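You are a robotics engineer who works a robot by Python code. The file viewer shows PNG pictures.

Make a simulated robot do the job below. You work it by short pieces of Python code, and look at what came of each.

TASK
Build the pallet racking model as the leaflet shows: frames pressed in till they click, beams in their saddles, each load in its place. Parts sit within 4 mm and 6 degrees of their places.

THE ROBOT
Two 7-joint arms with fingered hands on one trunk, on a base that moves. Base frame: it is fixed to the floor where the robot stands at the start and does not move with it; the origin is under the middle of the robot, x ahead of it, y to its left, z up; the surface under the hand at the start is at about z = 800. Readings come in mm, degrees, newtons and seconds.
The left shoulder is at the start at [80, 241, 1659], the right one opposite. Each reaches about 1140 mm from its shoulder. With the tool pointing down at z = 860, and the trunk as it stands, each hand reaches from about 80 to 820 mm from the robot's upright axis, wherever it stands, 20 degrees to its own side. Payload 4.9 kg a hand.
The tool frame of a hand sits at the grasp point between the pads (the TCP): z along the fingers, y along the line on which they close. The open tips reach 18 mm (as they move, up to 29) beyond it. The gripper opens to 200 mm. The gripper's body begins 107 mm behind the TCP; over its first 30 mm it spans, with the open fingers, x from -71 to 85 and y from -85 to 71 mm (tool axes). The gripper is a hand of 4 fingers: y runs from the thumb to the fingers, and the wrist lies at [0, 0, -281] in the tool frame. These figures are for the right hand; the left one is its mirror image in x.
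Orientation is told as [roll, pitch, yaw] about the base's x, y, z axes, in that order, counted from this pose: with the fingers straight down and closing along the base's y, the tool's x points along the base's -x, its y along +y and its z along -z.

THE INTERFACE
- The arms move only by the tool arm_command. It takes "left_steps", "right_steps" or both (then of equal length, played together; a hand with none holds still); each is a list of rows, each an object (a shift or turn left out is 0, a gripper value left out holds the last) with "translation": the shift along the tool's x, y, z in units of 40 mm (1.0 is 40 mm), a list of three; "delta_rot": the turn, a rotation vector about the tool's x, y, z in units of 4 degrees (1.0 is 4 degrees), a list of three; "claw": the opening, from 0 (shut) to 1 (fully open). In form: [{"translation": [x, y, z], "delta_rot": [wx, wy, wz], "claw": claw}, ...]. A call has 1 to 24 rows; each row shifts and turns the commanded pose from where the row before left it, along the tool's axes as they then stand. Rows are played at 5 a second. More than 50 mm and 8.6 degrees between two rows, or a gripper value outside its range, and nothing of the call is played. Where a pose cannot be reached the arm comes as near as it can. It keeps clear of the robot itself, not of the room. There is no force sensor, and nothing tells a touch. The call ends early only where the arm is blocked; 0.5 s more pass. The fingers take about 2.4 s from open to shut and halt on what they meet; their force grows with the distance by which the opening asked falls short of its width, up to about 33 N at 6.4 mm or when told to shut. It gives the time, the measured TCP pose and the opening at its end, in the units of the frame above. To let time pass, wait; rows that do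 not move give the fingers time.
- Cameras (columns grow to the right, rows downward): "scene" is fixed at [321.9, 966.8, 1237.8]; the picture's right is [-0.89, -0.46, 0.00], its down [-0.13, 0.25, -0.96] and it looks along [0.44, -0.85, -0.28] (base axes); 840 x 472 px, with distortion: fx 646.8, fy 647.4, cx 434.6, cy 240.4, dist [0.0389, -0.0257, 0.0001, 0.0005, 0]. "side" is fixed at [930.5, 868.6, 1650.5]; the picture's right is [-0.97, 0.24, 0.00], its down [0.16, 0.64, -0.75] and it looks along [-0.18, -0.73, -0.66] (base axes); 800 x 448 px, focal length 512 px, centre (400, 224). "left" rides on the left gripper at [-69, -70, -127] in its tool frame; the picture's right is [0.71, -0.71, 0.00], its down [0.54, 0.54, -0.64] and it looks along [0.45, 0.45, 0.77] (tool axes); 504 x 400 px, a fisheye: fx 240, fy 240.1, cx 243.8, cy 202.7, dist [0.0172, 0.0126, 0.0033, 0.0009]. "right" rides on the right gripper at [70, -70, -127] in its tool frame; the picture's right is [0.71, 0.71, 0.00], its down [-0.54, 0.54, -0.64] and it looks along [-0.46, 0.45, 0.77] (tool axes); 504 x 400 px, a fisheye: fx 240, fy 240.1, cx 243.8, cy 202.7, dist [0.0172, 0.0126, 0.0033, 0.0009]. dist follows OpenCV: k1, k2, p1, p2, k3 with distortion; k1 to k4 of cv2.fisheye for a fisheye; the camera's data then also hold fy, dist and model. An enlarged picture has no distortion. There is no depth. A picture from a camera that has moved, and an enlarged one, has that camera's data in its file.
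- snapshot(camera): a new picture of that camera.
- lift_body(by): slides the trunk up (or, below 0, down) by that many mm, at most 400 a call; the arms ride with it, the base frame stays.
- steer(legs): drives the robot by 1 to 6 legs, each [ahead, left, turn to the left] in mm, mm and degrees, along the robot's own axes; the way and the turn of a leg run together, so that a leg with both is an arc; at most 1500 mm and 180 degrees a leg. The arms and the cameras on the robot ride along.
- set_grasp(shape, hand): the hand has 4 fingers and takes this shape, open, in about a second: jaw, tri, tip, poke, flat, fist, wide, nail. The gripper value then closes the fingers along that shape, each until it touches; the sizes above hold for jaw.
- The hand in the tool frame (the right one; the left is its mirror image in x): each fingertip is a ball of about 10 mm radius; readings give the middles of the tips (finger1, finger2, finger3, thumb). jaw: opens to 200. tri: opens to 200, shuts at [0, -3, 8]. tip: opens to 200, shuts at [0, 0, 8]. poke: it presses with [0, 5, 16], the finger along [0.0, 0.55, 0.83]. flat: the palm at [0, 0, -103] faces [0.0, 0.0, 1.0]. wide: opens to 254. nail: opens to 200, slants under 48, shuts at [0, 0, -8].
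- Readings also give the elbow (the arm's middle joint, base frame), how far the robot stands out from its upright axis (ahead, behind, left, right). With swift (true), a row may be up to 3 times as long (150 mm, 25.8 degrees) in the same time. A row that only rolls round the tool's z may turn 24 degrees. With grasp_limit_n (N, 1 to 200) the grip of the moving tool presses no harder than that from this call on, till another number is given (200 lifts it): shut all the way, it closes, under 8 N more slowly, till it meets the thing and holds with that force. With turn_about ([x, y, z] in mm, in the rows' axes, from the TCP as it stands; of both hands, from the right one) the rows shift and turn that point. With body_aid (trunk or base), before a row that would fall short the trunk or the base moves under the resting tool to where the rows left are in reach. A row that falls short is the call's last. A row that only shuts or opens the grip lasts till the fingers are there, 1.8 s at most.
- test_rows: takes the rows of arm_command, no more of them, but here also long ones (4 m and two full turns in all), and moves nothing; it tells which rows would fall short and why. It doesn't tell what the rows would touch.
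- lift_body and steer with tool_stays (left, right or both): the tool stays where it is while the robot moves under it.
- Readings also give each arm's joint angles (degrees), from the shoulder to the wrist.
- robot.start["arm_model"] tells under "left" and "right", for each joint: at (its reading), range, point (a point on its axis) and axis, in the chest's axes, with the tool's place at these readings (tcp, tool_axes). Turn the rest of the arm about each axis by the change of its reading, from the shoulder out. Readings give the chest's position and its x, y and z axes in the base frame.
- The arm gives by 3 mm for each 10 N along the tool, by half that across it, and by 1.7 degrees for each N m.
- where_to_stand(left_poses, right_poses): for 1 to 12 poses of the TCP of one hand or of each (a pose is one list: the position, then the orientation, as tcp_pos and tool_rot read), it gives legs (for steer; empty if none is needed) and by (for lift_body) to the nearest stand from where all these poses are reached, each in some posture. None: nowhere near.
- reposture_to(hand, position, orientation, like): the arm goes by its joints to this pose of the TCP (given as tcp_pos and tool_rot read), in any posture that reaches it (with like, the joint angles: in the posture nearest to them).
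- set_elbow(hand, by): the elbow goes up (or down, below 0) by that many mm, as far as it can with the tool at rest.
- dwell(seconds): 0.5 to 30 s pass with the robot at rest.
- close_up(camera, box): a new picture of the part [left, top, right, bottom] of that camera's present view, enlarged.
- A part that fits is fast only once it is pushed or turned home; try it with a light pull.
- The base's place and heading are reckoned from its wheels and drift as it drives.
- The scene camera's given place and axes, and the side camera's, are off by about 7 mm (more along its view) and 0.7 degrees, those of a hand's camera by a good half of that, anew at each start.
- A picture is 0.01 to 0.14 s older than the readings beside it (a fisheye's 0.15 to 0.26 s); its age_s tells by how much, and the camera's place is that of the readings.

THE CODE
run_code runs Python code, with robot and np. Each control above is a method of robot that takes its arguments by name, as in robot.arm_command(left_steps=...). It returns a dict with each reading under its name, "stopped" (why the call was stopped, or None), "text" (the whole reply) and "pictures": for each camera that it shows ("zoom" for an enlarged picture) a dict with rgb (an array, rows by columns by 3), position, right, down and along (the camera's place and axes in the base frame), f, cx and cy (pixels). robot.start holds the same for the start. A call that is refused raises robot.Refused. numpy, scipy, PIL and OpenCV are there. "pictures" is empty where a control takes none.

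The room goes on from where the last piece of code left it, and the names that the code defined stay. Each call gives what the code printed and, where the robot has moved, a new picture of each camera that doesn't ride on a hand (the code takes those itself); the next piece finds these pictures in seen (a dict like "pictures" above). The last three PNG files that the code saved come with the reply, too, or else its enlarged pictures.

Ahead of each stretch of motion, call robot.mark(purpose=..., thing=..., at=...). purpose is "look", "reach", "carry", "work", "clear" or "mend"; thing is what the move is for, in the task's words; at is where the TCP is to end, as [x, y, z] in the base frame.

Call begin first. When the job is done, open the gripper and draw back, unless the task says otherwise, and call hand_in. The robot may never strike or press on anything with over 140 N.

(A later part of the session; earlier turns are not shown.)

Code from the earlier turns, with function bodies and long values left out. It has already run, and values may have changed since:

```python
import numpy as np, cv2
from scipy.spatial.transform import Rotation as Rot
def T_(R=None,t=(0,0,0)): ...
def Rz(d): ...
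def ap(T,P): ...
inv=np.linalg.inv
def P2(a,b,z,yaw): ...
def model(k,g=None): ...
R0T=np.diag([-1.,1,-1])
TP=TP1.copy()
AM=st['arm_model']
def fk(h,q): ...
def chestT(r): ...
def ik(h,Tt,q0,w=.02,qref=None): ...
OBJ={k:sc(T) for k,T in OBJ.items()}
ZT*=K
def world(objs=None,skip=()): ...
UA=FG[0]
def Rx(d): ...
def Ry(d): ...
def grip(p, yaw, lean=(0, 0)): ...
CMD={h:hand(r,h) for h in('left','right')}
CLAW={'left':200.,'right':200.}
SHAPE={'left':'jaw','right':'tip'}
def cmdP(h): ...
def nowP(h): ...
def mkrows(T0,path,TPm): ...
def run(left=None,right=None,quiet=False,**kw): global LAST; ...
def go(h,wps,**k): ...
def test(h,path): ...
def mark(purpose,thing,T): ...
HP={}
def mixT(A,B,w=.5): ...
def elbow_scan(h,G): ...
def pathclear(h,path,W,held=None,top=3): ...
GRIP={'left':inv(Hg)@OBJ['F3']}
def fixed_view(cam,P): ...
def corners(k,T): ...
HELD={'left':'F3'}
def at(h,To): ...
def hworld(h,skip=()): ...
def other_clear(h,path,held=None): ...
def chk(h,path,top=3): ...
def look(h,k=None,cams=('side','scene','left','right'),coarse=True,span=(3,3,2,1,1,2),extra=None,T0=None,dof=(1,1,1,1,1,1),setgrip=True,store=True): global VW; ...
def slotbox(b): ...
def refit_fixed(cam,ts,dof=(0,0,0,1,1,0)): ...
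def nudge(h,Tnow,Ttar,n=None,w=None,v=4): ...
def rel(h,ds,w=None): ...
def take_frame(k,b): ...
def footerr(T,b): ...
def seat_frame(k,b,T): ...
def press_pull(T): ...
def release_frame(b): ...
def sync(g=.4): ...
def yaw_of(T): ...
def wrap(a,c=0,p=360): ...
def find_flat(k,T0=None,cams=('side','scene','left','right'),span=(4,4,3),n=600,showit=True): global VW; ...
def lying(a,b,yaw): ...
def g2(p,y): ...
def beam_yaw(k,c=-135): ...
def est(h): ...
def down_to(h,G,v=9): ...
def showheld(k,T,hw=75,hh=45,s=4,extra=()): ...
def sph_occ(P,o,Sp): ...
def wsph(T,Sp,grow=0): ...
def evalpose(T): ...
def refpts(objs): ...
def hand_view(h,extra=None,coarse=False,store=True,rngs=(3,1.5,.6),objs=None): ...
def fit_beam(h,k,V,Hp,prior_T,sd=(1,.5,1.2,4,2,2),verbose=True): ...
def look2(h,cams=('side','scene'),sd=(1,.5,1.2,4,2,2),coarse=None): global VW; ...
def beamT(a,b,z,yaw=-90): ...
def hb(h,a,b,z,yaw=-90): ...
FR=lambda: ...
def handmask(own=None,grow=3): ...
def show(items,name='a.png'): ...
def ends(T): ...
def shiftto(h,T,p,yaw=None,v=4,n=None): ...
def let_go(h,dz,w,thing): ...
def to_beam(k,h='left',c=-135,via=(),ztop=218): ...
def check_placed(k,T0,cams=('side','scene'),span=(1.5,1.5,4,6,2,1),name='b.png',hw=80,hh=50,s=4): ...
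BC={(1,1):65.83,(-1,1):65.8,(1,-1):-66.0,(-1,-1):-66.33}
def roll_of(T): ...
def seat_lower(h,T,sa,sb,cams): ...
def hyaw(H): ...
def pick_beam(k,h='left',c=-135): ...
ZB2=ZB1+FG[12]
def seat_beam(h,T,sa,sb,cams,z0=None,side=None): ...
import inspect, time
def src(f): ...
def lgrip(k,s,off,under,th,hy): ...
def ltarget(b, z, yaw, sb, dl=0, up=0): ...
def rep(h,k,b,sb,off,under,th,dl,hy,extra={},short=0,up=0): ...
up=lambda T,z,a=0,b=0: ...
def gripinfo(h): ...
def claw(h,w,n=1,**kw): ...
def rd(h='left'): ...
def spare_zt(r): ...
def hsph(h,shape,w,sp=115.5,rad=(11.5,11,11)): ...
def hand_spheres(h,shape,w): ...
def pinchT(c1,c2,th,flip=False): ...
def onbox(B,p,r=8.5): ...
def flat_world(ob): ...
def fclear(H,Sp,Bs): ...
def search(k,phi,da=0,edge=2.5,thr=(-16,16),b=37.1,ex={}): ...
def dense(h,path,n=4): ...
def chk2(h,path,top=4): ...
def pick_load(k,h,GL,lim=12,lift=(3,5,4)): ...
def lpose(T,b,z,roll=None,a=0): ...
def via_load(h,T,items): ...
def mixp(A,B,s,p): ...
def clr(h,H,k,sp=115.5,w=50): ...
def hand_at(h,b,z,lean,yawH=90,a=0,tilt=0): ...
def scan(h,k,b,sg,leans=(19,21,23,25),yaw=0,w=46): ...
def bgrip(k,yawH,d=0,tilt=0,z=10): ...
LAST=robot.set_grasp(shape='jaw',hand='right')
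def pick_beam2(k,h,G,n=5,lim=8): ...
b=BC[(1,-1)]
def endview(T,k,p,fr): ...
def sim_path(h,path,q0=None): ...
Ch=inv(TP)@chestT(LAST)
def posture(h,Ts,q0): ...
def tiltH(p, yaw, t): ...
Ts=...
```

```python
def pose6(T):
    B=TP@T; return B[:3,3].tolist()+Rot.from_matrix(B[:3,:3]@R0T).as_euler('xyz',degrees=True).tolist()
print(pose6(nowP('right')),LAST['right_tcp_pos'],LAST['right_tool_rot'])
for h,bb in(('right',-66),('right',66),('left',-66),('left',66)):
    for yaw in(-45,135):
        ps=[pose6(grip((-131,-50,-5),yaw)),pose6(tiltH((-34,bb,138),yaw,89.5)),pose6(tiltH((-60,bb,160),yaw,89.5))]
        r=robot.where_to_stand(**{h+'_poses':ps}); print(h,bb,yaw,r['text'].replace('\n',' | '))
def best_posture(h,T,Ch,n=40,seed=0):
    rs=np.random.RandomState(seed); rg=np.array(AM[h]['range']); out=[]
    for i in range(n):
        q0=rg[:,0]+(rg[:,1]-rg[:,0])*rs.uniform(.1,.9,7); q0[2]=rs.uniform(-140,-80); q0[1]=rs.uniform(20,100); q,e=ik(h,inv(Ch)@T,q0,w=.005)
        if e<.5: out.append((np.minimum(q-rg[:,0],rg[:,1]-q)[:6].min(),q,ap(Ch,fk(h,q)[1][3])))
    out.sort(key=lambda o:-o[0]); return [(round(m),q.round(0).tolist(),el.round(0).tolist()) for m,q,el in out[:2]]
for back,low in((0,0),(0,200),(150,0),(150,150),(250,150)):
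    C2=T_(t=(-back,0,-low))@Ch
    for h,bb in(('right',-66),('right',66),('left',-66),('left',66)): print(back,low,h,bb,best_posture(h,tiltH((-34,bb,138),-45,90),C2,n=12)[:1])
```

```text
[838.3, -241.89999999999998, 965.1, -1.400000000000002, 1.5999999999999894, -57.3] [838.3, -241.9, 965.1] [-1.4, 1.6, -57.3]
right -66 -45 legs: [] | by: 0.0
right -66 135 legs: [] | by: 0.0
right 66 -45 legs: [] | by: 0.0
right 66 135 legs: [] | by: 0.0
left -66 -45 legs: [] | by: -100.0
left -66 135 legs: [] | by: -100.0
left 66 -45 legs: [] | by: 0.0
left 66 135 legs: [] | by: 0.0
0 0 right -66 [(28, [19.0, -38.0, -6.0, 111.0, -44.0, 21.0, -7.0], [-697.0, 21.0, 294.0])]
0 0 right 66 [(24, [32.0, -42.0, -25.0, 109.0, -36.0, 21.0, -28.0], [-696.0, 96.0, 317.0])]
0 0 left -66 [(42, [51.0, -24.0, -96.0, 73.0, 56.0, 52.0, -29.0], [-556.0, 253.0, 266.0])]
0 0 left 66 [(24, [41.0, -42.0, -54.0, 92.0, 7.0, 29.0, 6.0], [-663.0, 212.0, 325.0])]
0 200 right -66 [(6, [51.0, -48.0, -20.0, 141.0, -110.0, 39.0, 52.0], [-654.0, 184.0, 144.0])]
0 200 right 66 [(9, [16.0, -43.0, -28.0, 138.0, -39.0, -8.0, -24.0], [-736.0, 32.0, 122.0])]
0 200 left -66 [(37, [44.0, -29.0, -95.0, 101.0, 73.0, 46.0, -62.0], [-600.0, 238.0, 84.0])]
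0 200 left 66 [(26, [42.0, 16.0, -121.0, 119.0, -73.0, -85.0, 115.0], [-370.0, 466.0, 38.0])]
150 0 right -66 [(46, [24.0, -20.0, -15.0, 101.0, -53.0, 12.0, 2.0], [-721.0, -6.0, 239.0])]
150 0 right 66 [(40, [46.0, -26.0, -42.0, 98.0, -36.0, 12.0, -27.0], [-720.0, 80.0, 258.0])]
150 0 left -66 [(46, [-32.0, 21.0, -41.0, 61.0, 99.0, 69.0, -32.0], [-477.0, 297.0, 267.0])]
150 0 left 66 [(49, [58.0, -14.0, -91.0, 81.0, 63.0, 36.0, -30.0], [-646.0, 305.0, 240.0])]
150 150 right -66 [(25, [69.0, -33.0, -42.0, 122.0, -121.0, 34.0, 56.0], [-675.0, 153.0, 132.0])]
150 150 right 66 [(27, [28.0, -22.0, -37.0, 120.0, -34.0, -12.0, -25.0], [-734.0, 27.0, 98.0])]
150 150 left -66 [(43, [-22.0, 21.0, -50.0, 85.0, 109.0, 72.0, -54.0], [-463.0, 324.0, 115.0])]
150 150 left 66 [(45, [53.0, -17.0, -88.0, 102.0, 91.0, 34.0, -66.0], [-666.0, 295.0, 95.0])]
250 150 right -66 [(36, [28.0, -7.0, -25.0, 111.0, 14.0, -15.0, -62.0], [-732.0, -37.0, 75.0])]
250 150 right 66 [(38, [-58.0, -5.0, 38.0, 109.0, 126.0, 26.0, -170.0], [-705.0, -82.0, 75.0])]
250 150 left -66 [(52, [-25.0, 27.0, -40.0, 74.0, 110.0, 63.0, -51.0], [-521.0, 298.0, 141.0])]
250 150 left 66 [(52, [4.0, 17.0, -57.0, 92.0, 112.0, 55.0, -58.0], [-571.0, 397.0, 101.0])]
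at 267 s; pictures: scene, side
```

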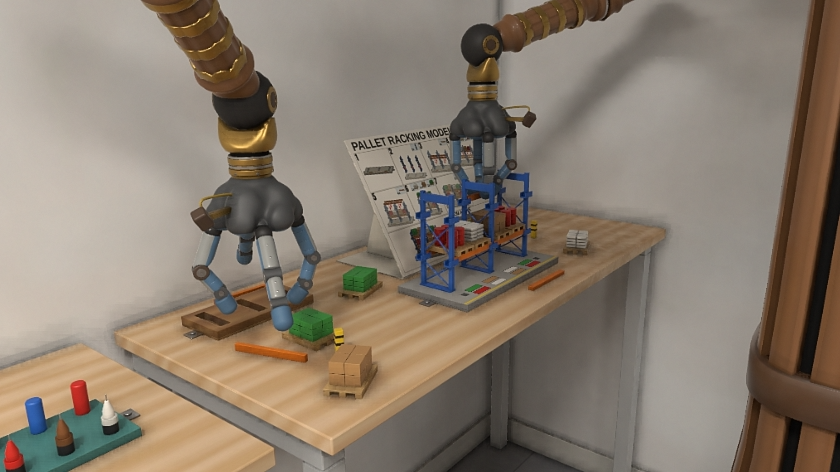

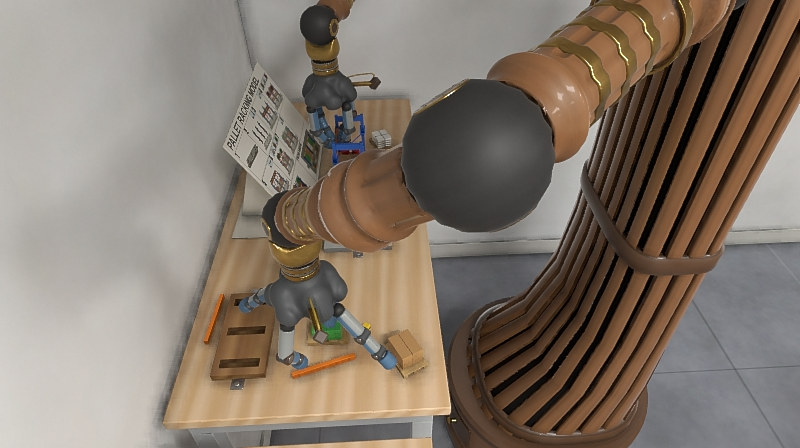

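```python
def trial(h,bb,yaw,back=0,low=0):
    S=T_(t=(back,0,low)); C=cmdP(h)
    P0=S@grip((-131,-50,200),yaw); Ts=[up(C,80),mixT(up(C,80),P0,.5),P0,S@grip((-131,-50,-5),yaw),S@grip((-131,-50,60),yaw)]
    Ts+=[S@tiltH((-131+50*s,-50+(bb+50)*s,60+100*s),yaw,90*s) for s in np.linspace(0,1,7)[1:]]+[S@tiltH((-34,bb,149),yaw,90),S@tiltH((-34,bb,138),yaw,90),S@tiltH((-90,bb,138),yaw,90)]
    try: t=robot.test_rows(**{h+'_steps':mkrows(CMD[h],[(T,30) for T in Ts],TP)})['text']
    except Exception as e: t=str(e)
    return ' | '.join(l for l in t.split('\n') if 'fingertips' not in l)[:330]
for h,bb,yaw in(('right',-66,-45),('left',66,225),('left',-66,225),('left',66,135),('left',66,45)):
    for back,low in((0,0),(0,150),(150,0)): print(h,bb,yaw,back,low,trial(h,bb,yaw,back,low))
```

```text
right -66 -45 0 0 right hand would fall short: row 8, 9, 10, 11, 12, 13, 14 (row 8: joint 3 at its end (1 is at the shoulder); short by 11.0 mm and 10.0 degrees; another posture of the arm reaches the last pose; with body_aid the robot looks for a place from which the rows are in reach)
right -66 -45 0 150 right hand would fall short: row 7, 8, 9, 10, 11, 12, 13, 14 (row 7: joint 4 at its end (1 is at the shoulder); short by 19.0 mm and 17.0 degrees; another posture of the arm reaches the last pose; with body_aid the robot looks for a place from which the rows are in reach)
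right -66 -45 150 0 right hand would fall short: row 14 (row 14: joint 3 at its end (1 is at the shoulder); short by 6.0 mm and 0.0 degrees; another posture of the arm reaches the last pose; with body_aid the robot looks for a place from which the rows are in reach)
left 66 225 0 0 every row is in reach
left 66 225 0 150 left hand would fall short: row 11, 12, 13, 14 (row 11: joint 3, 6 at its end (1 is at the shoulder); short by 23.0 mm and 14.0 degrees; another posture of the arm reaches the last pose; with body_aid the robot looks for a place from which the rows are in reach)
left 66 225 150 0 left hand would fall short: row 3, 4, 5, 6, 7 (row 3: the arm would meet the other arm; short by 63.0 mm and 8.0 degrees; another posture of the arm reaches the last pose; with body_aid the robot looks for a place from which the rows are in reach)
left -66 225 0 0 every row is in reach
left -66 225 0 150 left hand would fall short: row 11, 12, 13, 14 (row 11: joint 3, 6 at its end (1 is at the shoulder); short by 4.0 mm and 5.0 degrees; another posture of the arm reaches the last pose; with body_aid the robot looks for a place from which the rows are in reach)
left -66 225 150 0 left hand would fall short: row 3, 4, 5, 6, 7, 8, 9, 10, 11, 12, 13, 14 (row 3: the arm would meet the other arm; short by 63.0 mm and 8.0 degrees; another posture of the arm reaches the last pose; with body_aid the robot looks for a place from which the rows are in reach)
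left 66 135 0 0 every row is in reach
left 66 135 0 150 left hand would fall short: row 11, 12, 13, 14 (row 11: joint 3, 6 at its end (1 is at the shoulder); short by 23.0 mm and 14.0 degrees; another posture of the arm reaches the last pose; with body_aid the robot looks for a place from which the rows are in reach)
left 66 135 150 0 left hand would fall short: row 3, 4, 5, 6, 7 (row 3: the arm would meet the other arm; short by 63.0 mm and 2.0 degrees; another posture of the arm reaches the last pose; with body_aid the robot looks for a place from which the rows are in reach)
left 66 45 0 0 left hand would fall short: row 11, 12, 13, 14 (row 11: joint 3, 6 at its end (1 is at the shoulder); short by 25.0 mm and 15.0 degrees; another posture of the arm reaches the last pose; with body_aid the robot looks for a place from which the rows are in reach)
left 66 45 0 150 left hand would fall short: row 11, 12, 13, 14 (row 11: joint 3, 6 at its end (1 is at the shoulder); short by 22.0 mm and 14.0 degrees; another posture of the arm reaches the last pose; with body_aid the robot looks for a place from which the rows are in reach)
left 66 45 150 0 left hand would fall short: row 3, 4, 5, 6, 7 (row 3: the arm would meet the other arm; short by 62.0 mm and 13.0 degrees; another posture of the arm reaches the last pose; with body_aid the robot looks for a place from which the rows are in reach)
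at 267 s; pictures: scene, side
```

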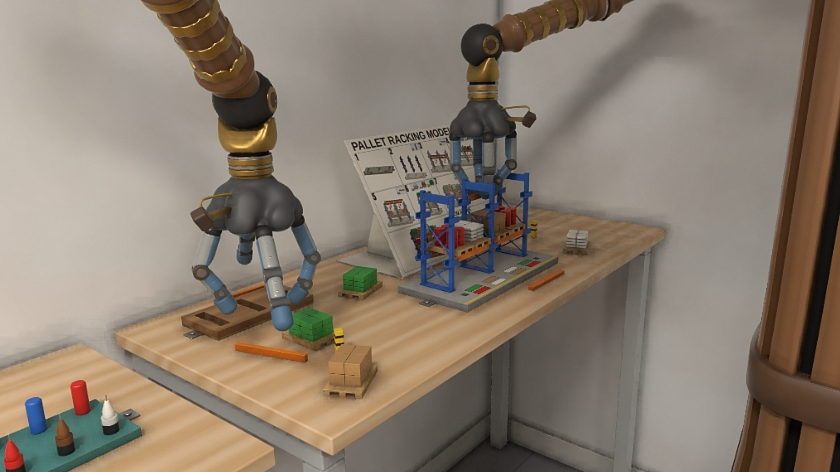

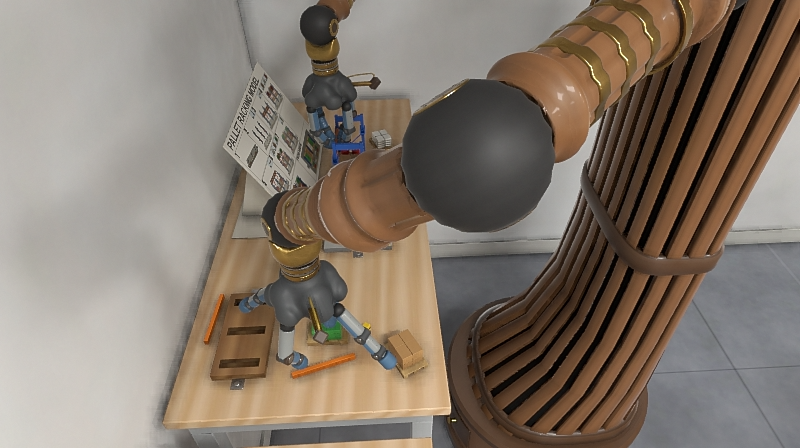

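```python
C=cmdP('right'); Hp=grip((-150,-300,225),15,(12,-5)); print(Hp[:3,2])
mark('clear','beam',Hp)
run(right=[(C,34)]*2,quiet=True); HELD['right']=None; rd('right')
wr=[(up(C,16),None,12,6),(up(C,95,-5,0),44,36,30),(mixp(C,Hp,.6,(-70,-210,262)),130,46,70),(Hp,200,40,0)]
pR=go('right',wr); chk2('right',pR,4); test('right',pR)
run(right=pR,grasp_limit_n=200); time.sleep(1); sync()
T=check_placed('B8',OBJ['B8'],cams=('scene','side','right'))
```

```text
[ 0.09  0.21 -0.97]
t 268.5 w 34.1 gap 33.4 z 7.6 spare 26.3 -27.6
right 14 rows [(4.7, 'B8', 2.5, 0.0), (12.4, 'F3', 3.0, 0.0), (13.3, 'F2', 0.0, 0.0), (31.3, 'N2', 0.5, 0.0)] other hand 420.5
every row is in reach
right fingertips at the last pose, as now bent (base frame): [[591.0, -439.0, 1034.0], [615.0, -412.0, 1042.0], [643.0, -436.0, 1041.0], [619.0, -464.0, 1033.0]]
t 272.5 rows 14
right tcp [-149.75 -302.41  233.36] rpy [10.38 -7.61 13.59] err [ 0.95 -0.75  0.56] [0.04 0.18 0.21] w 193.9 q [101.0, 94.0, -118.0, 128.0, 84.0, -56.0, -80.0] elbow [-525. -508.  687.]
right view 1667 / 1784 med 0.097 tcp [-150.1  -300.49  231.79] - reading [-0.24  1.26 -1.79] 
B8 at [ 32.36 -66.96 132.47] rpy [  2.46   0.03 -89.96] moved [ 0.36 -0.51 -0.23 -0.33 -1.48 -0.25] [(112, 0.04), (99, 0.23), (123, 0.07)]
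at 273 s; pictures: scene, side, b.png
```

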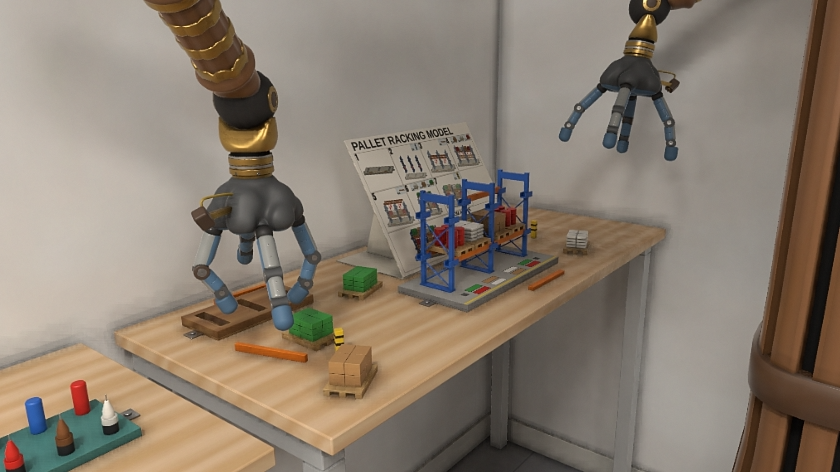

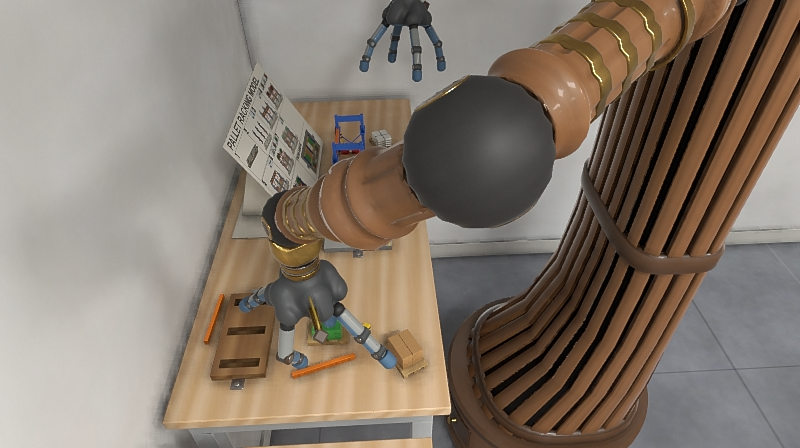

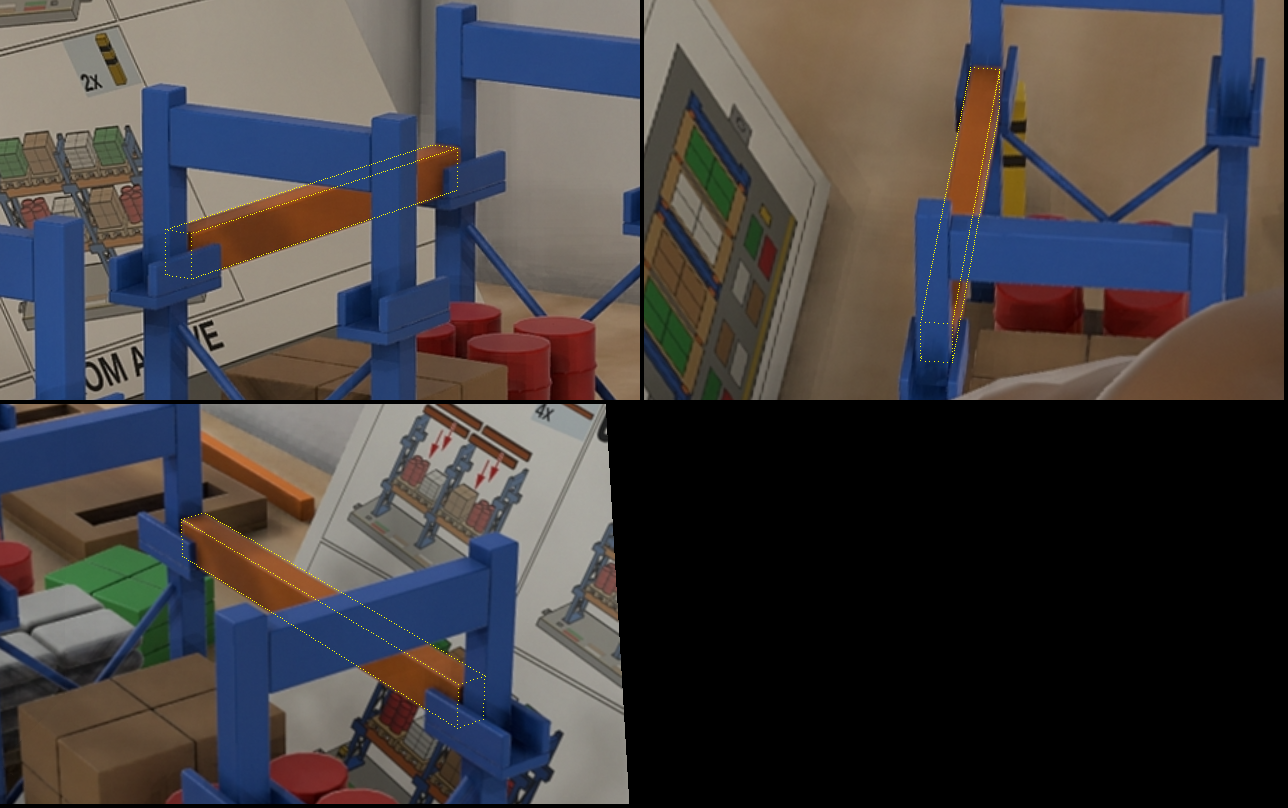

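```python
OBJ['B8']=P2(UA,-66.3,ZB2+.3,-90)
G=bgrip('B2',beam_yaw('B2',150),7,-6,10.8); mark('reach','beam',G)
LAST=robot.set_grasp(shape='jaw',hand='left'); SHAPE['left']='jaw'; CLAW['left']=200
T=find_flat('B2',cams=('side','scene'),showit=False); find_flat('G2',cams=('side','scene'),showit=False)
G=bgrip('B2',beam_yaw('B2',150),7,-6,10.8); C=cmdP('left'); H1=up(G,20)
n=11; ss=np.linspace(0,1,n+1)[1:]
print(pathclear('left',[(mixT(C,H1,s**2),max(32,200-16.5*i)) for i,s in enumerate(ss)],world(),None,4))
run(left=[(mixT(C,H1,s**2),32) for s in ss],grasp_limit_n=200); time.sleep(1); sync(); rd()
T=find_flat('B2',cams=('side','scene','left')); print(est('left')[:3,3]-cmdP('left')[:3,3], HP.get('left',np.eye(4))[:3,3]-nowP('left')[:3,3])
```

```text
B2 at [ 46.71 483.07 -13.77] rpy [   0.      0.   -162.37] moved [ 0.29  0.16 -0.01] [(196, 0.1), (199, 0.24)]
  shift [-0.02  0.09 -0.  ] 0.03
G2 at [ 42.15 406.09 -13.77] rpy [ 0.    0.   -0.12] moved [-0.04 -0.11 -0.45] [(176, 0.16), (384, 0.18)]
  shift [-0.09  0.04  0.  ] -0.18
[(9.9, 'G2', 1.0, 10), (14.6, 'B2', 2.5, 10), (19.7, 'table', 2.5, 10), (47.8, 'P1', 1.5, 4)]
t 276.3 rows 11
left tcp [ 52.08 486.52  25.32] rpy [  4.31   4.22 152.89] err [-1.05  0.54  0.33] [-0.05 -0.01 -0.11] w 37.4 q [53.0, 78.0, -129.0, 96.0, 74.0, -48.0, -66.0] elbow [-190.  749.  562.]
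t 276.3 w 37.4 gap 37.9 z 7.8 spare -27.7 27.6
B2 at [ 45.39 482.62 -13.77] rpy [   0.      0.   -162.62] moved [-0.62 -0.43 -0.51] [(123, 0.14), (18, 0.05)]
  shift [-1.32 -0.44  0.  ] -0.24
[-0.23 -0.05  0.12] [ -52.08 -486.52  -25.32]
at 276 s; pictures: scene, side, a.png
```

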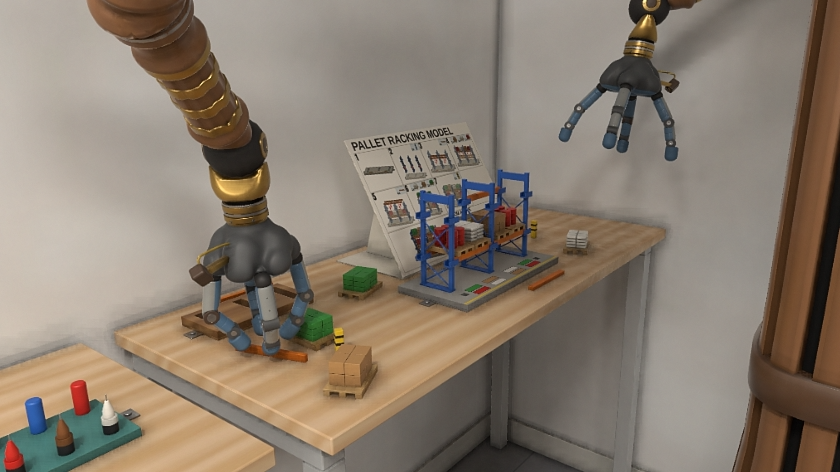

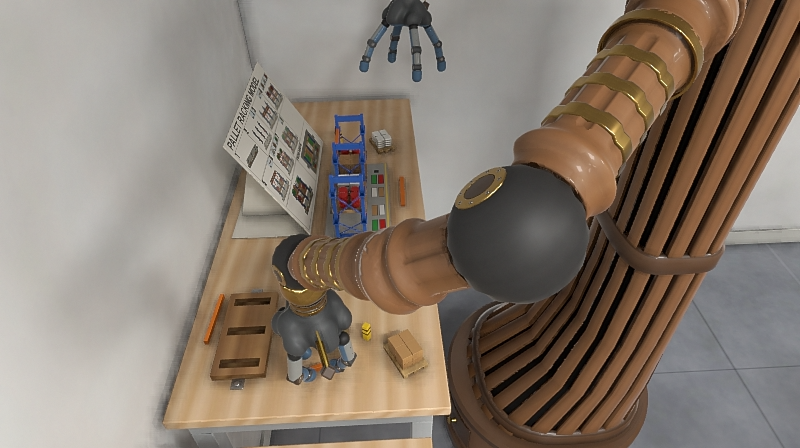

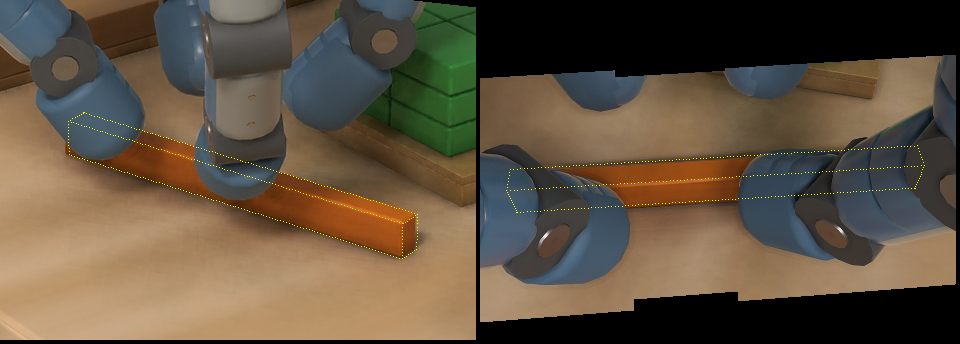

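```python
OBJ['B2']=P2(46.6,483.05,ZT,-162.4); G=bgrip('B2',beam_yaw('B2',150),7,-6,10.8)
pick_beam2('B2','left',G,n=4)
h='left'; b=BC[(1,1)]; C=cmdP(h)
yb=wrap(-90,yaw_of(OBJ['B2'])+72,180); print(yb,hyaw(hb(h,UA,b,ZB2,yb)))
mark('carry','beam',hb(h,UA,b,ZB2,yb)); Hh=hb(h,UA+22,b,205,yb)
wps=[(up(C,45,0,3),None,22,15),(mixp(C,Hh,.55,(48,330,250)),None,46,100),(up(Hh,22),None,46,28),(hb(h,UA+21,b,ZB2+20,yb),None,22,0)]
pl=go(h,wps); chk2(h,pl,6); test(h,pl)
time.sleep(.5); T=look2(h,cams=('scene',),sd=(1,.7,1,4,1.5,1.5)); showheld('B2',T)
```

```text
w 15.3 [[-15.1, -0.9, 7.9], [1.1, 16.1, 7.6], [15.7, 1.3, 8.5], [-0.3, -15.7, 6.8]]
[-5.75  4.15 18.74]
-90.0 -134.8426332212189
left 19 rows [(2.6, 'held-table', 0.0), (3.7, 'table', 2.5, 0.0), (13.4, 'held-F1', 18.25), (13.4, 'held-F2', 18.5), (18.1, 'G2', 1.0, 0.0), (19.4, 'held-B8', 18.75)] other hand 270.5
every row is in reach
left fingertips at the last pose, as now bent (base frame): [[873.0, -116.0, 977.0], [896.0, -121.0, 980.0], [900.0, -100.0, 979.0], [877.0, -95.0, 977.0]]
B2 at [ 44.8  483.04 -13.18] rpy [  -3.48    0.51 -160.46] vs prior [ 1.46  0.14 -0.46 -3.5   0.45  1.82] [('left', 8, 0.6), (None, 108, 0.1)]
at 279 s; pictures: scene, side, a.png
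```

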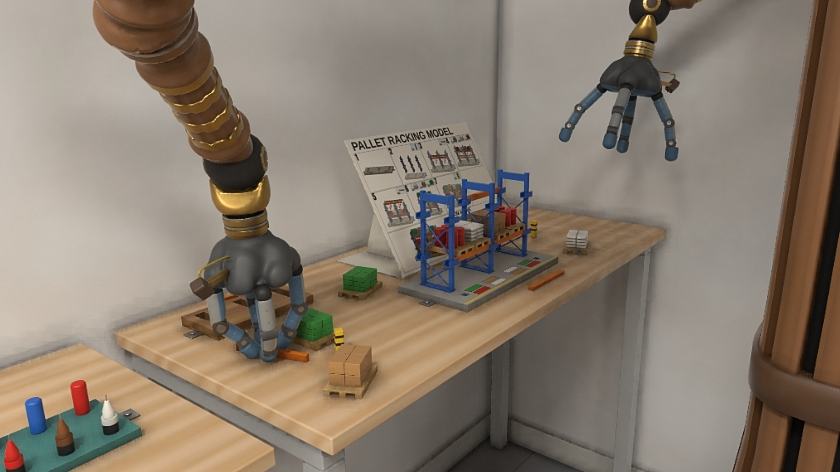

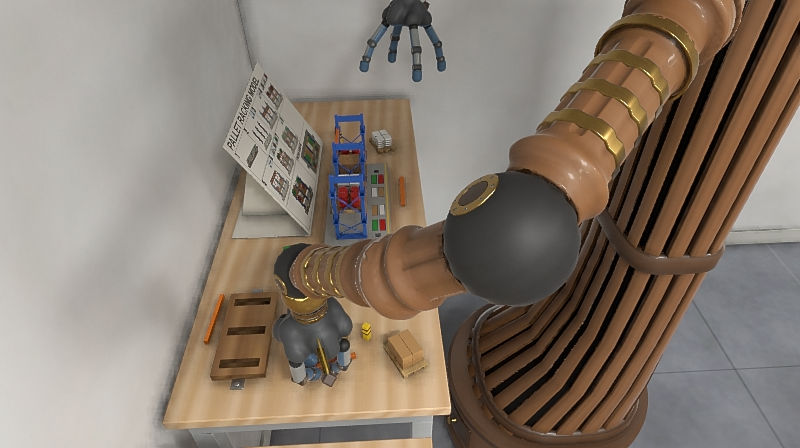

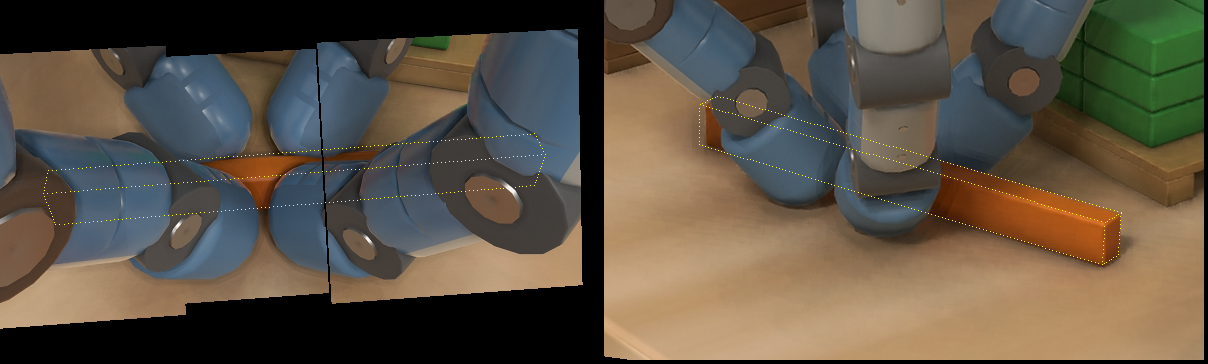

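```python
run(left=pl); time.sleep(1); sync()
T=look2('left',cams=('scene','side','right'),sd=(2,.7,1.2,5,2,2),coarse=(3,3,2,4,1.5,2)); ends(T); showheld('B2',T,hw=80,hh=50,s=4)
```

```text
t 282.9 rows 19
left tcp [ 53.78  74.04 171.87] rpy [   4.22    3.99 -135.01] err [1.16 1.21 0.91] [ 0.02 -0.26  0.15] w 12.0 q [12.0, 78.0, -107.0, 95.0, 70.0, -75.0, 44.0] elbow [-40. 470. 572.]
left view 1161 / 1219 med 0.098 tcp [ 54.63  72.5  172.05] - reading [ 0.37 -1.6  -0.18] 
right view 1657 / 1749 med 0.103 tcp [-149.43 -300.58  231.32] - reading [ 0.15  1.51 -1.94] 
B2 at [ 54.71  62.37 147.95] rpy [ -1.65  -3.73 -88.27] vs prior [-0.11 -0.15  0.15 -0.58 -0.32 -0.24] [('left', 2, 0.36), (None, 46, 0.11), (None, 127, 0.13), ('right', 56, 0.25)]
  ends [ 52.88 122.71 144.01] [ 56.53   2.02 151.89] mid b 62.37 roll -1.6
at 283 s; pictures: scene, side, a.png
```

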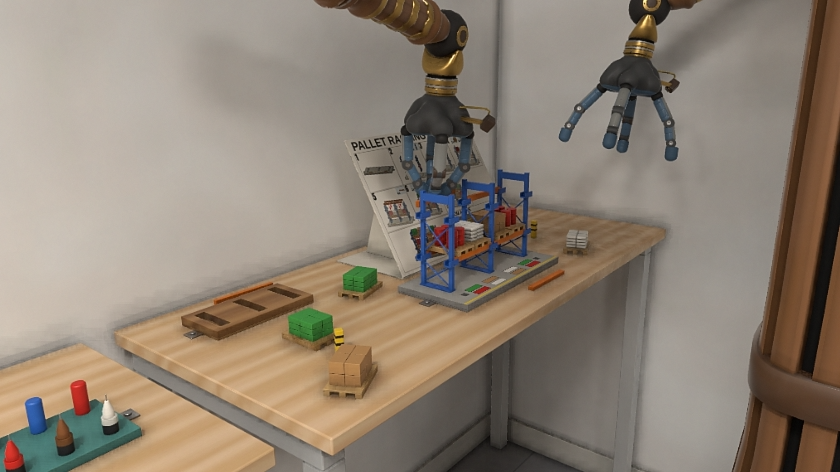

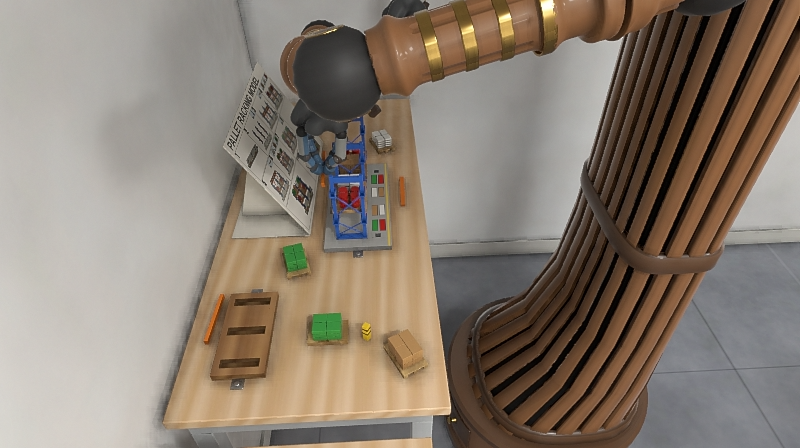

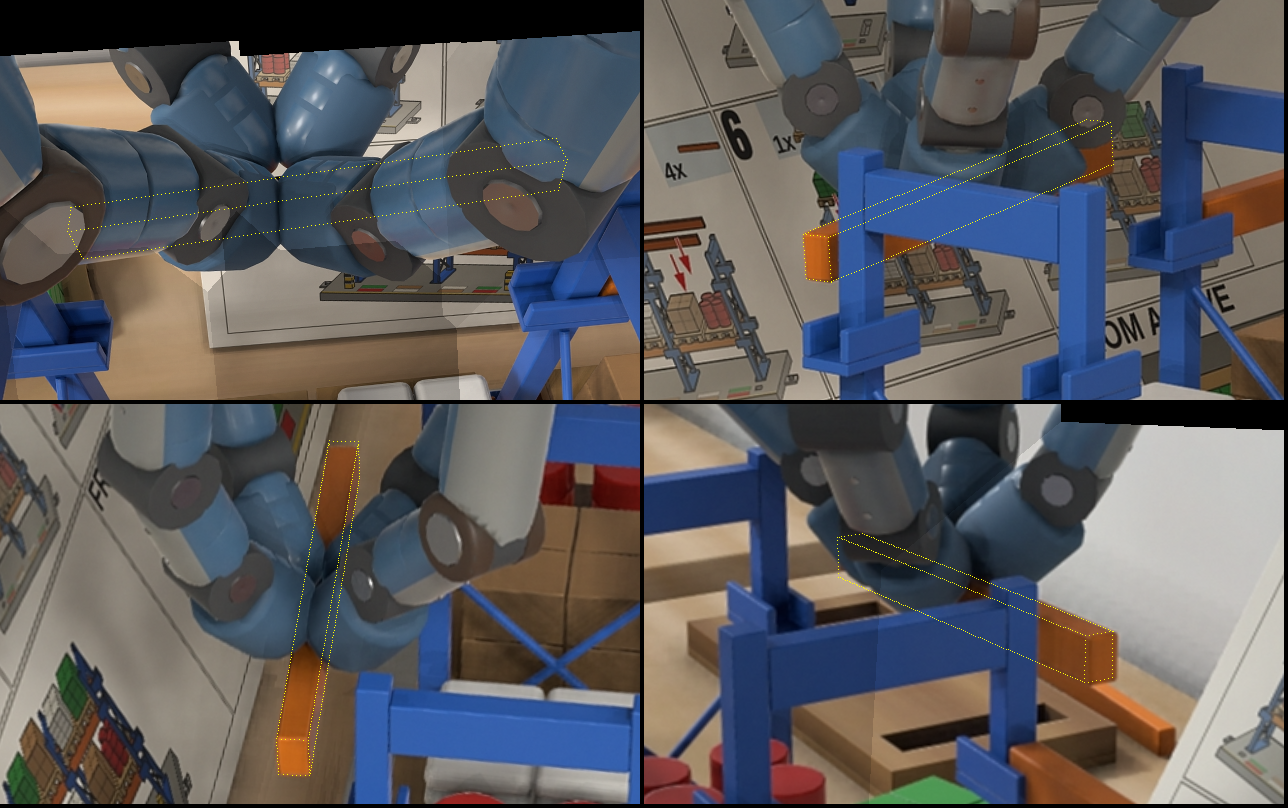

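```python
print(LAST['left_fingertips'],GRIP['left'][:3,3])
D=inv(T)@cmdP('left'); R_=T_(Rx(roll_of(T)*.7))
pl=[(P2(a_,b,z_,-90)@R_@D,0) for a_,z_ in((52.5,146.5),(46.5,145),(39,144),(32.6,143.5))]
run(left=pl); print(LAST['left_fingertips'])
T=look2('left',cams=('scene','side','right'),sd=(1,.7,1.5,4,2,1.5),coarse=(1.5,1.5,3,3,2,1)); ends(T); print(GRIP['left'][:3,3]); showheld('B2',T,hw=80,hh=50,s=4)
```

```text
[[-13.0, -0.3, 6.1], [1.4, 13.2, 6.1], [11.8, 0.7, 6.8], [0.2, -11.3, 5.8]] [-8.74  5.52 24.01]
t 284.2 rows 4
left tcp [ 32.    75.12 167.96] rpy [   2.12    7.19 -136.41] err [ 0.71 -0.16  0.29] [-0.24  0.13 -0.44] w 12.0 q [10.0, 78.0, -108.0, 97.0, 69.0, -78.0, 46.0] elbow [-39. 460. 572.]
[[-13.0, -0.3, 6.1], [1.4, 13.2, 6.1], [12.2, 0.7, 7.1], [0.2, -11.3, 5.8]]
left view 1137 / 1203 med 0.089 tcp [ 33.21  74.54 166.69] - reading [ 0.84 -1.08 -1.85] 
right view 1585 / 1685 med 0.108 tcp [-149.56 -300.74  231.23] - reading [ 0.19  1.6  -0.97] 
B2 at [ 33.1   66.27 141.99] rpy [ -1.96   0.79 -89.48] vs prior [-0.07 -0.17  0.07  0.74  0.07  0.13] [('left', 2, 0.51), (None, 75, 0.11), (None, 55, 0.04), ('right', 41, 0.2)]
  ends [ 32.55 126.76 142.82] [ 33.65   5.78 141.16] mid b 66.27 roll -2.0
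[-8.82  5.04 23.99]
at 284 s; pictures: scene, side, a.png
```

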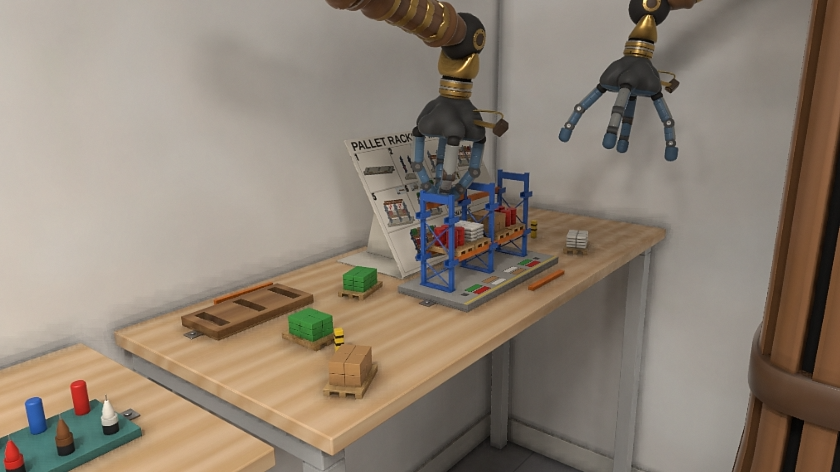

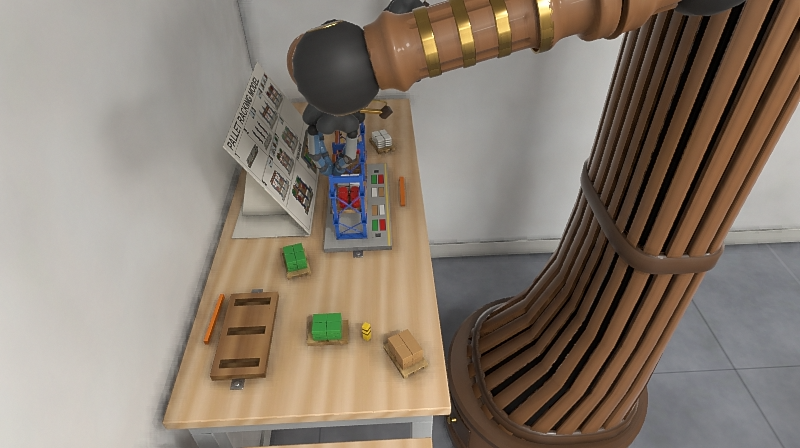

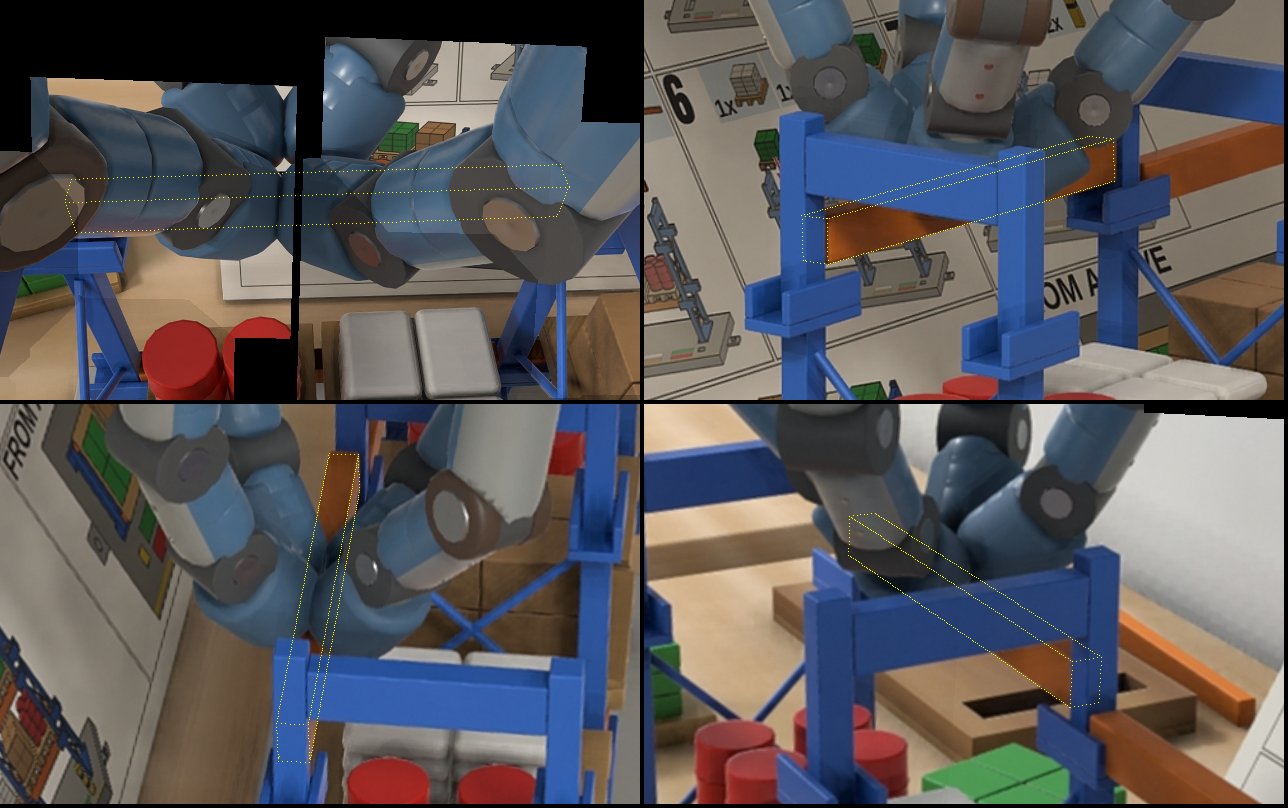

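```python
run(left=nudge('left',T,P2(UA,66.0,142.3,-90)@T_(Rx(-1.2)),n=2))
T=look2('left',cams=('scene','side','right'),sd=(.5,.5,.7,2,1,1)); L=ends(T)
```

```text
t 284.9 rows 2
left tcp [ 30.76  74.68 168.16] rpy [   2.72    7.19 -137.21] err [ 0.36 -0.7   0.33] [ 0.21  0.09 -0.03] w 11.9 q [10.0, 78.0, -108.0, 98.0, 68.0, -77.0, 46.0] elbow [-36. 460. 571.]
left view 1167 / 1242 med 0.088 tcp [ 32.04  74.36 166.79] - reading [ 1.18 -0.58 -1.14] 
right view 1581 / 1685 med 0.102 tcp [-149.46 -300.49  231.23] - reading [ 0.42  1.67 -1.06] 
B2 at [ 32.34  65.91 141.94] rpy [ -0.78   0.76 -88.99] vs prior [ 0.11  0.25 -0.17  0.97  0.21  0.93] [('left', 1, 0.51), (None, 69, 0.08), (None, 40, 0.06), ('right', 42, 0.19)]
  ends [ 31.28 126.39 142.75] [ 33.41   5.42 141.14] mid b 65.91 roll -0.8
at 285 s; pictures: scene, side, 2206_zoom.png, 2207_zoom.png, 2208_zoom.png
```

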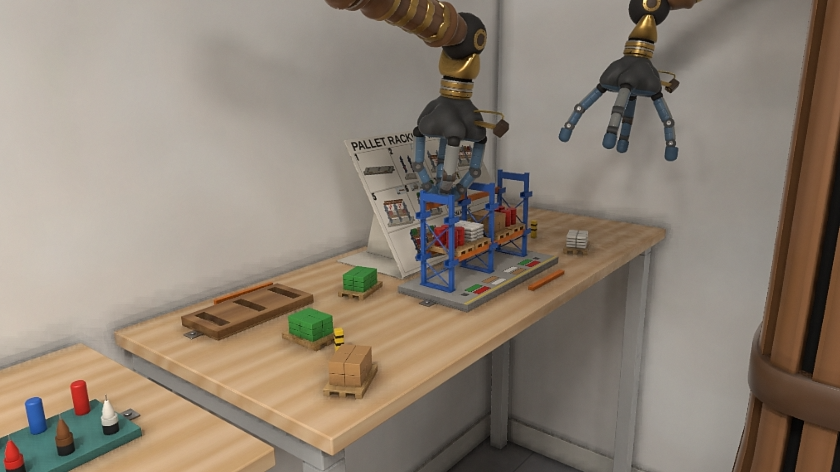

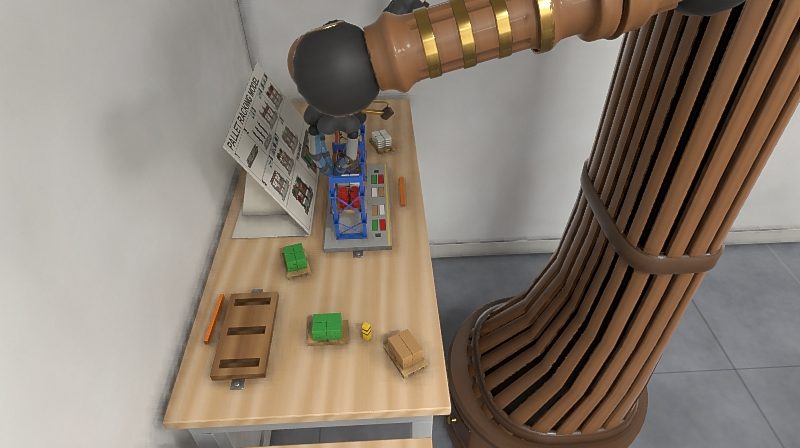

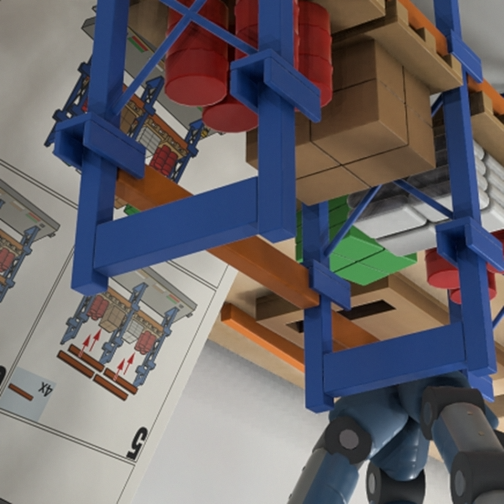

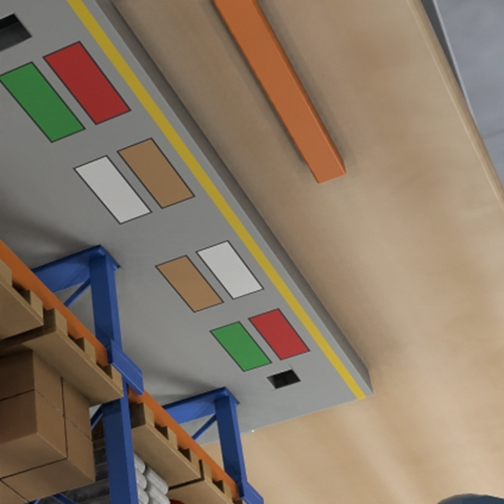

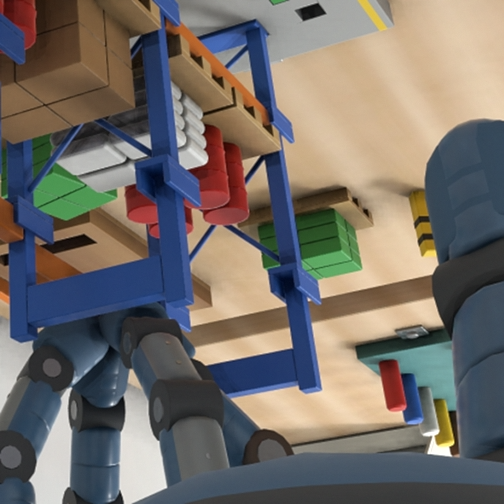

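```python
show(endview(T,'B2',(32,124,145),'F1')+endview(T,'B2',(32,8,145),'F2')+[(VW['right'][0],(32,8,145),26,22,10,[(T,model('B2'))])])
```

```text
at 285 s; pictures: a.png
```

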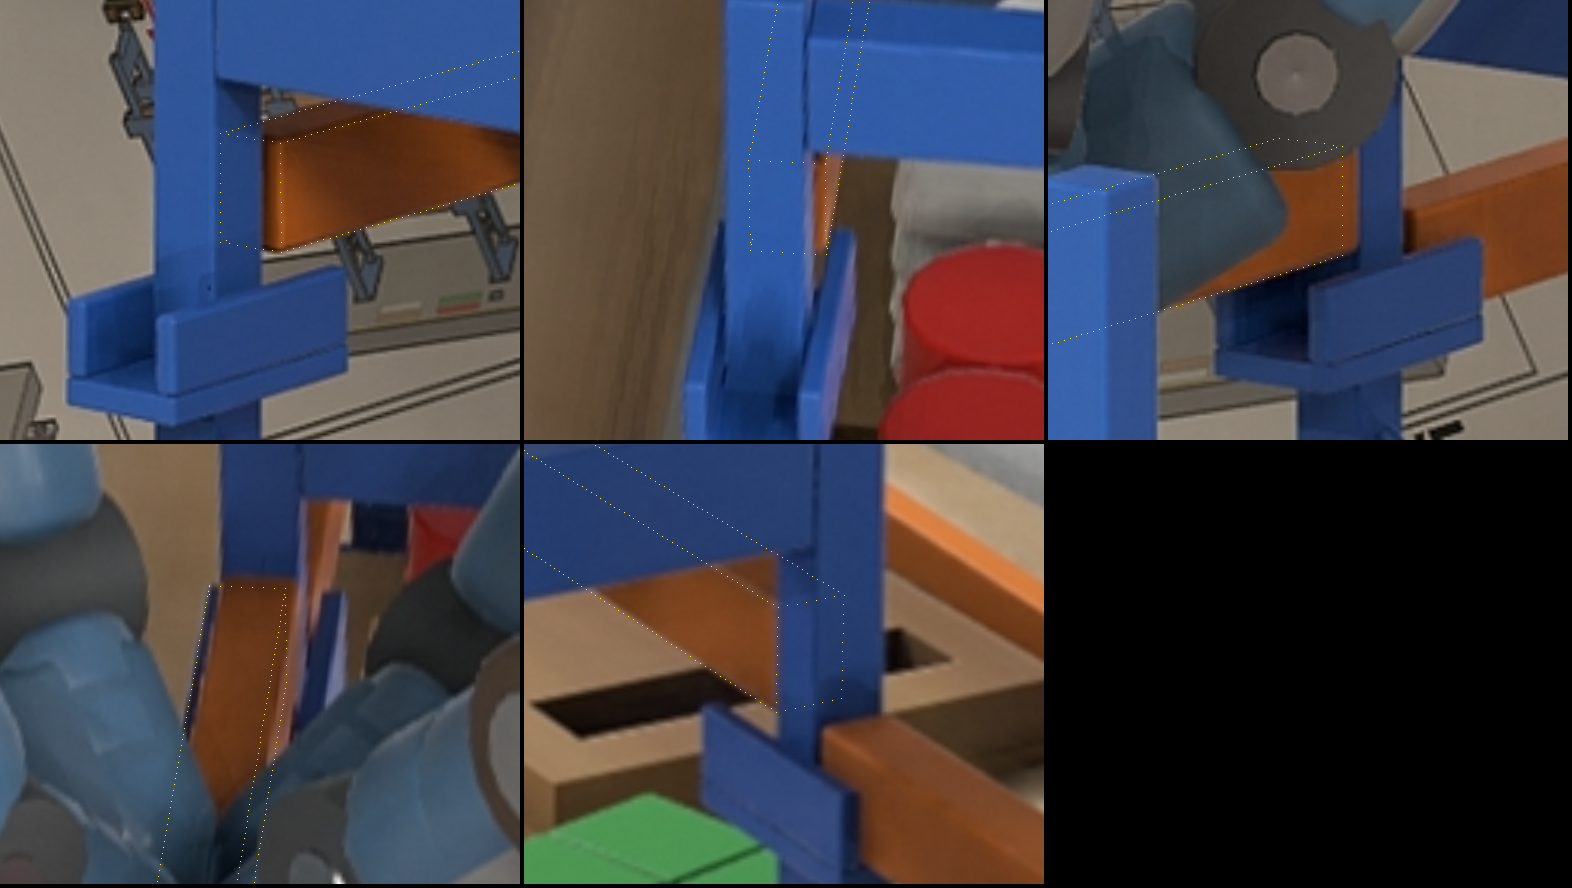

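```python
C=cmdP('left'); pv=np.array([32.3,5.4,142.]); M=T_(t=(.1,0,0))@T_(t=pv)@T_(Rz(-.5))@T_(t=-pv)
run(left=[(M@C,0),(up(M@C,-1.6),0)])
hand_view('left'); Tt=P2(UA,65.9,140.3,-90)@T_(Ry(.76))
show(endview(Tt,'B2',(32,124,145),'F1')+endview(Tt,'B2',(32,8,145),'F2'))
```

```text
t 285.5 rows 2
left tcp [ 31.15  74.25 167.36] rpy [   3.12    7.29 -137.71] err [ 0.04 -1.15  1.13] [-0.19  0.19 -0.03] w 11.9 q [10.0, 78.0, -108.0, 98.0, 68.0, -77.0, 46.0] elbow [-38. 462. 566.]
left view 1161 / 1233 med 0.087 tcp [ 31.81  74.29 166.88] - reading [ 0.74 -0.73 -0.45]
at 286 s; pictures: scene, side, a.png
```

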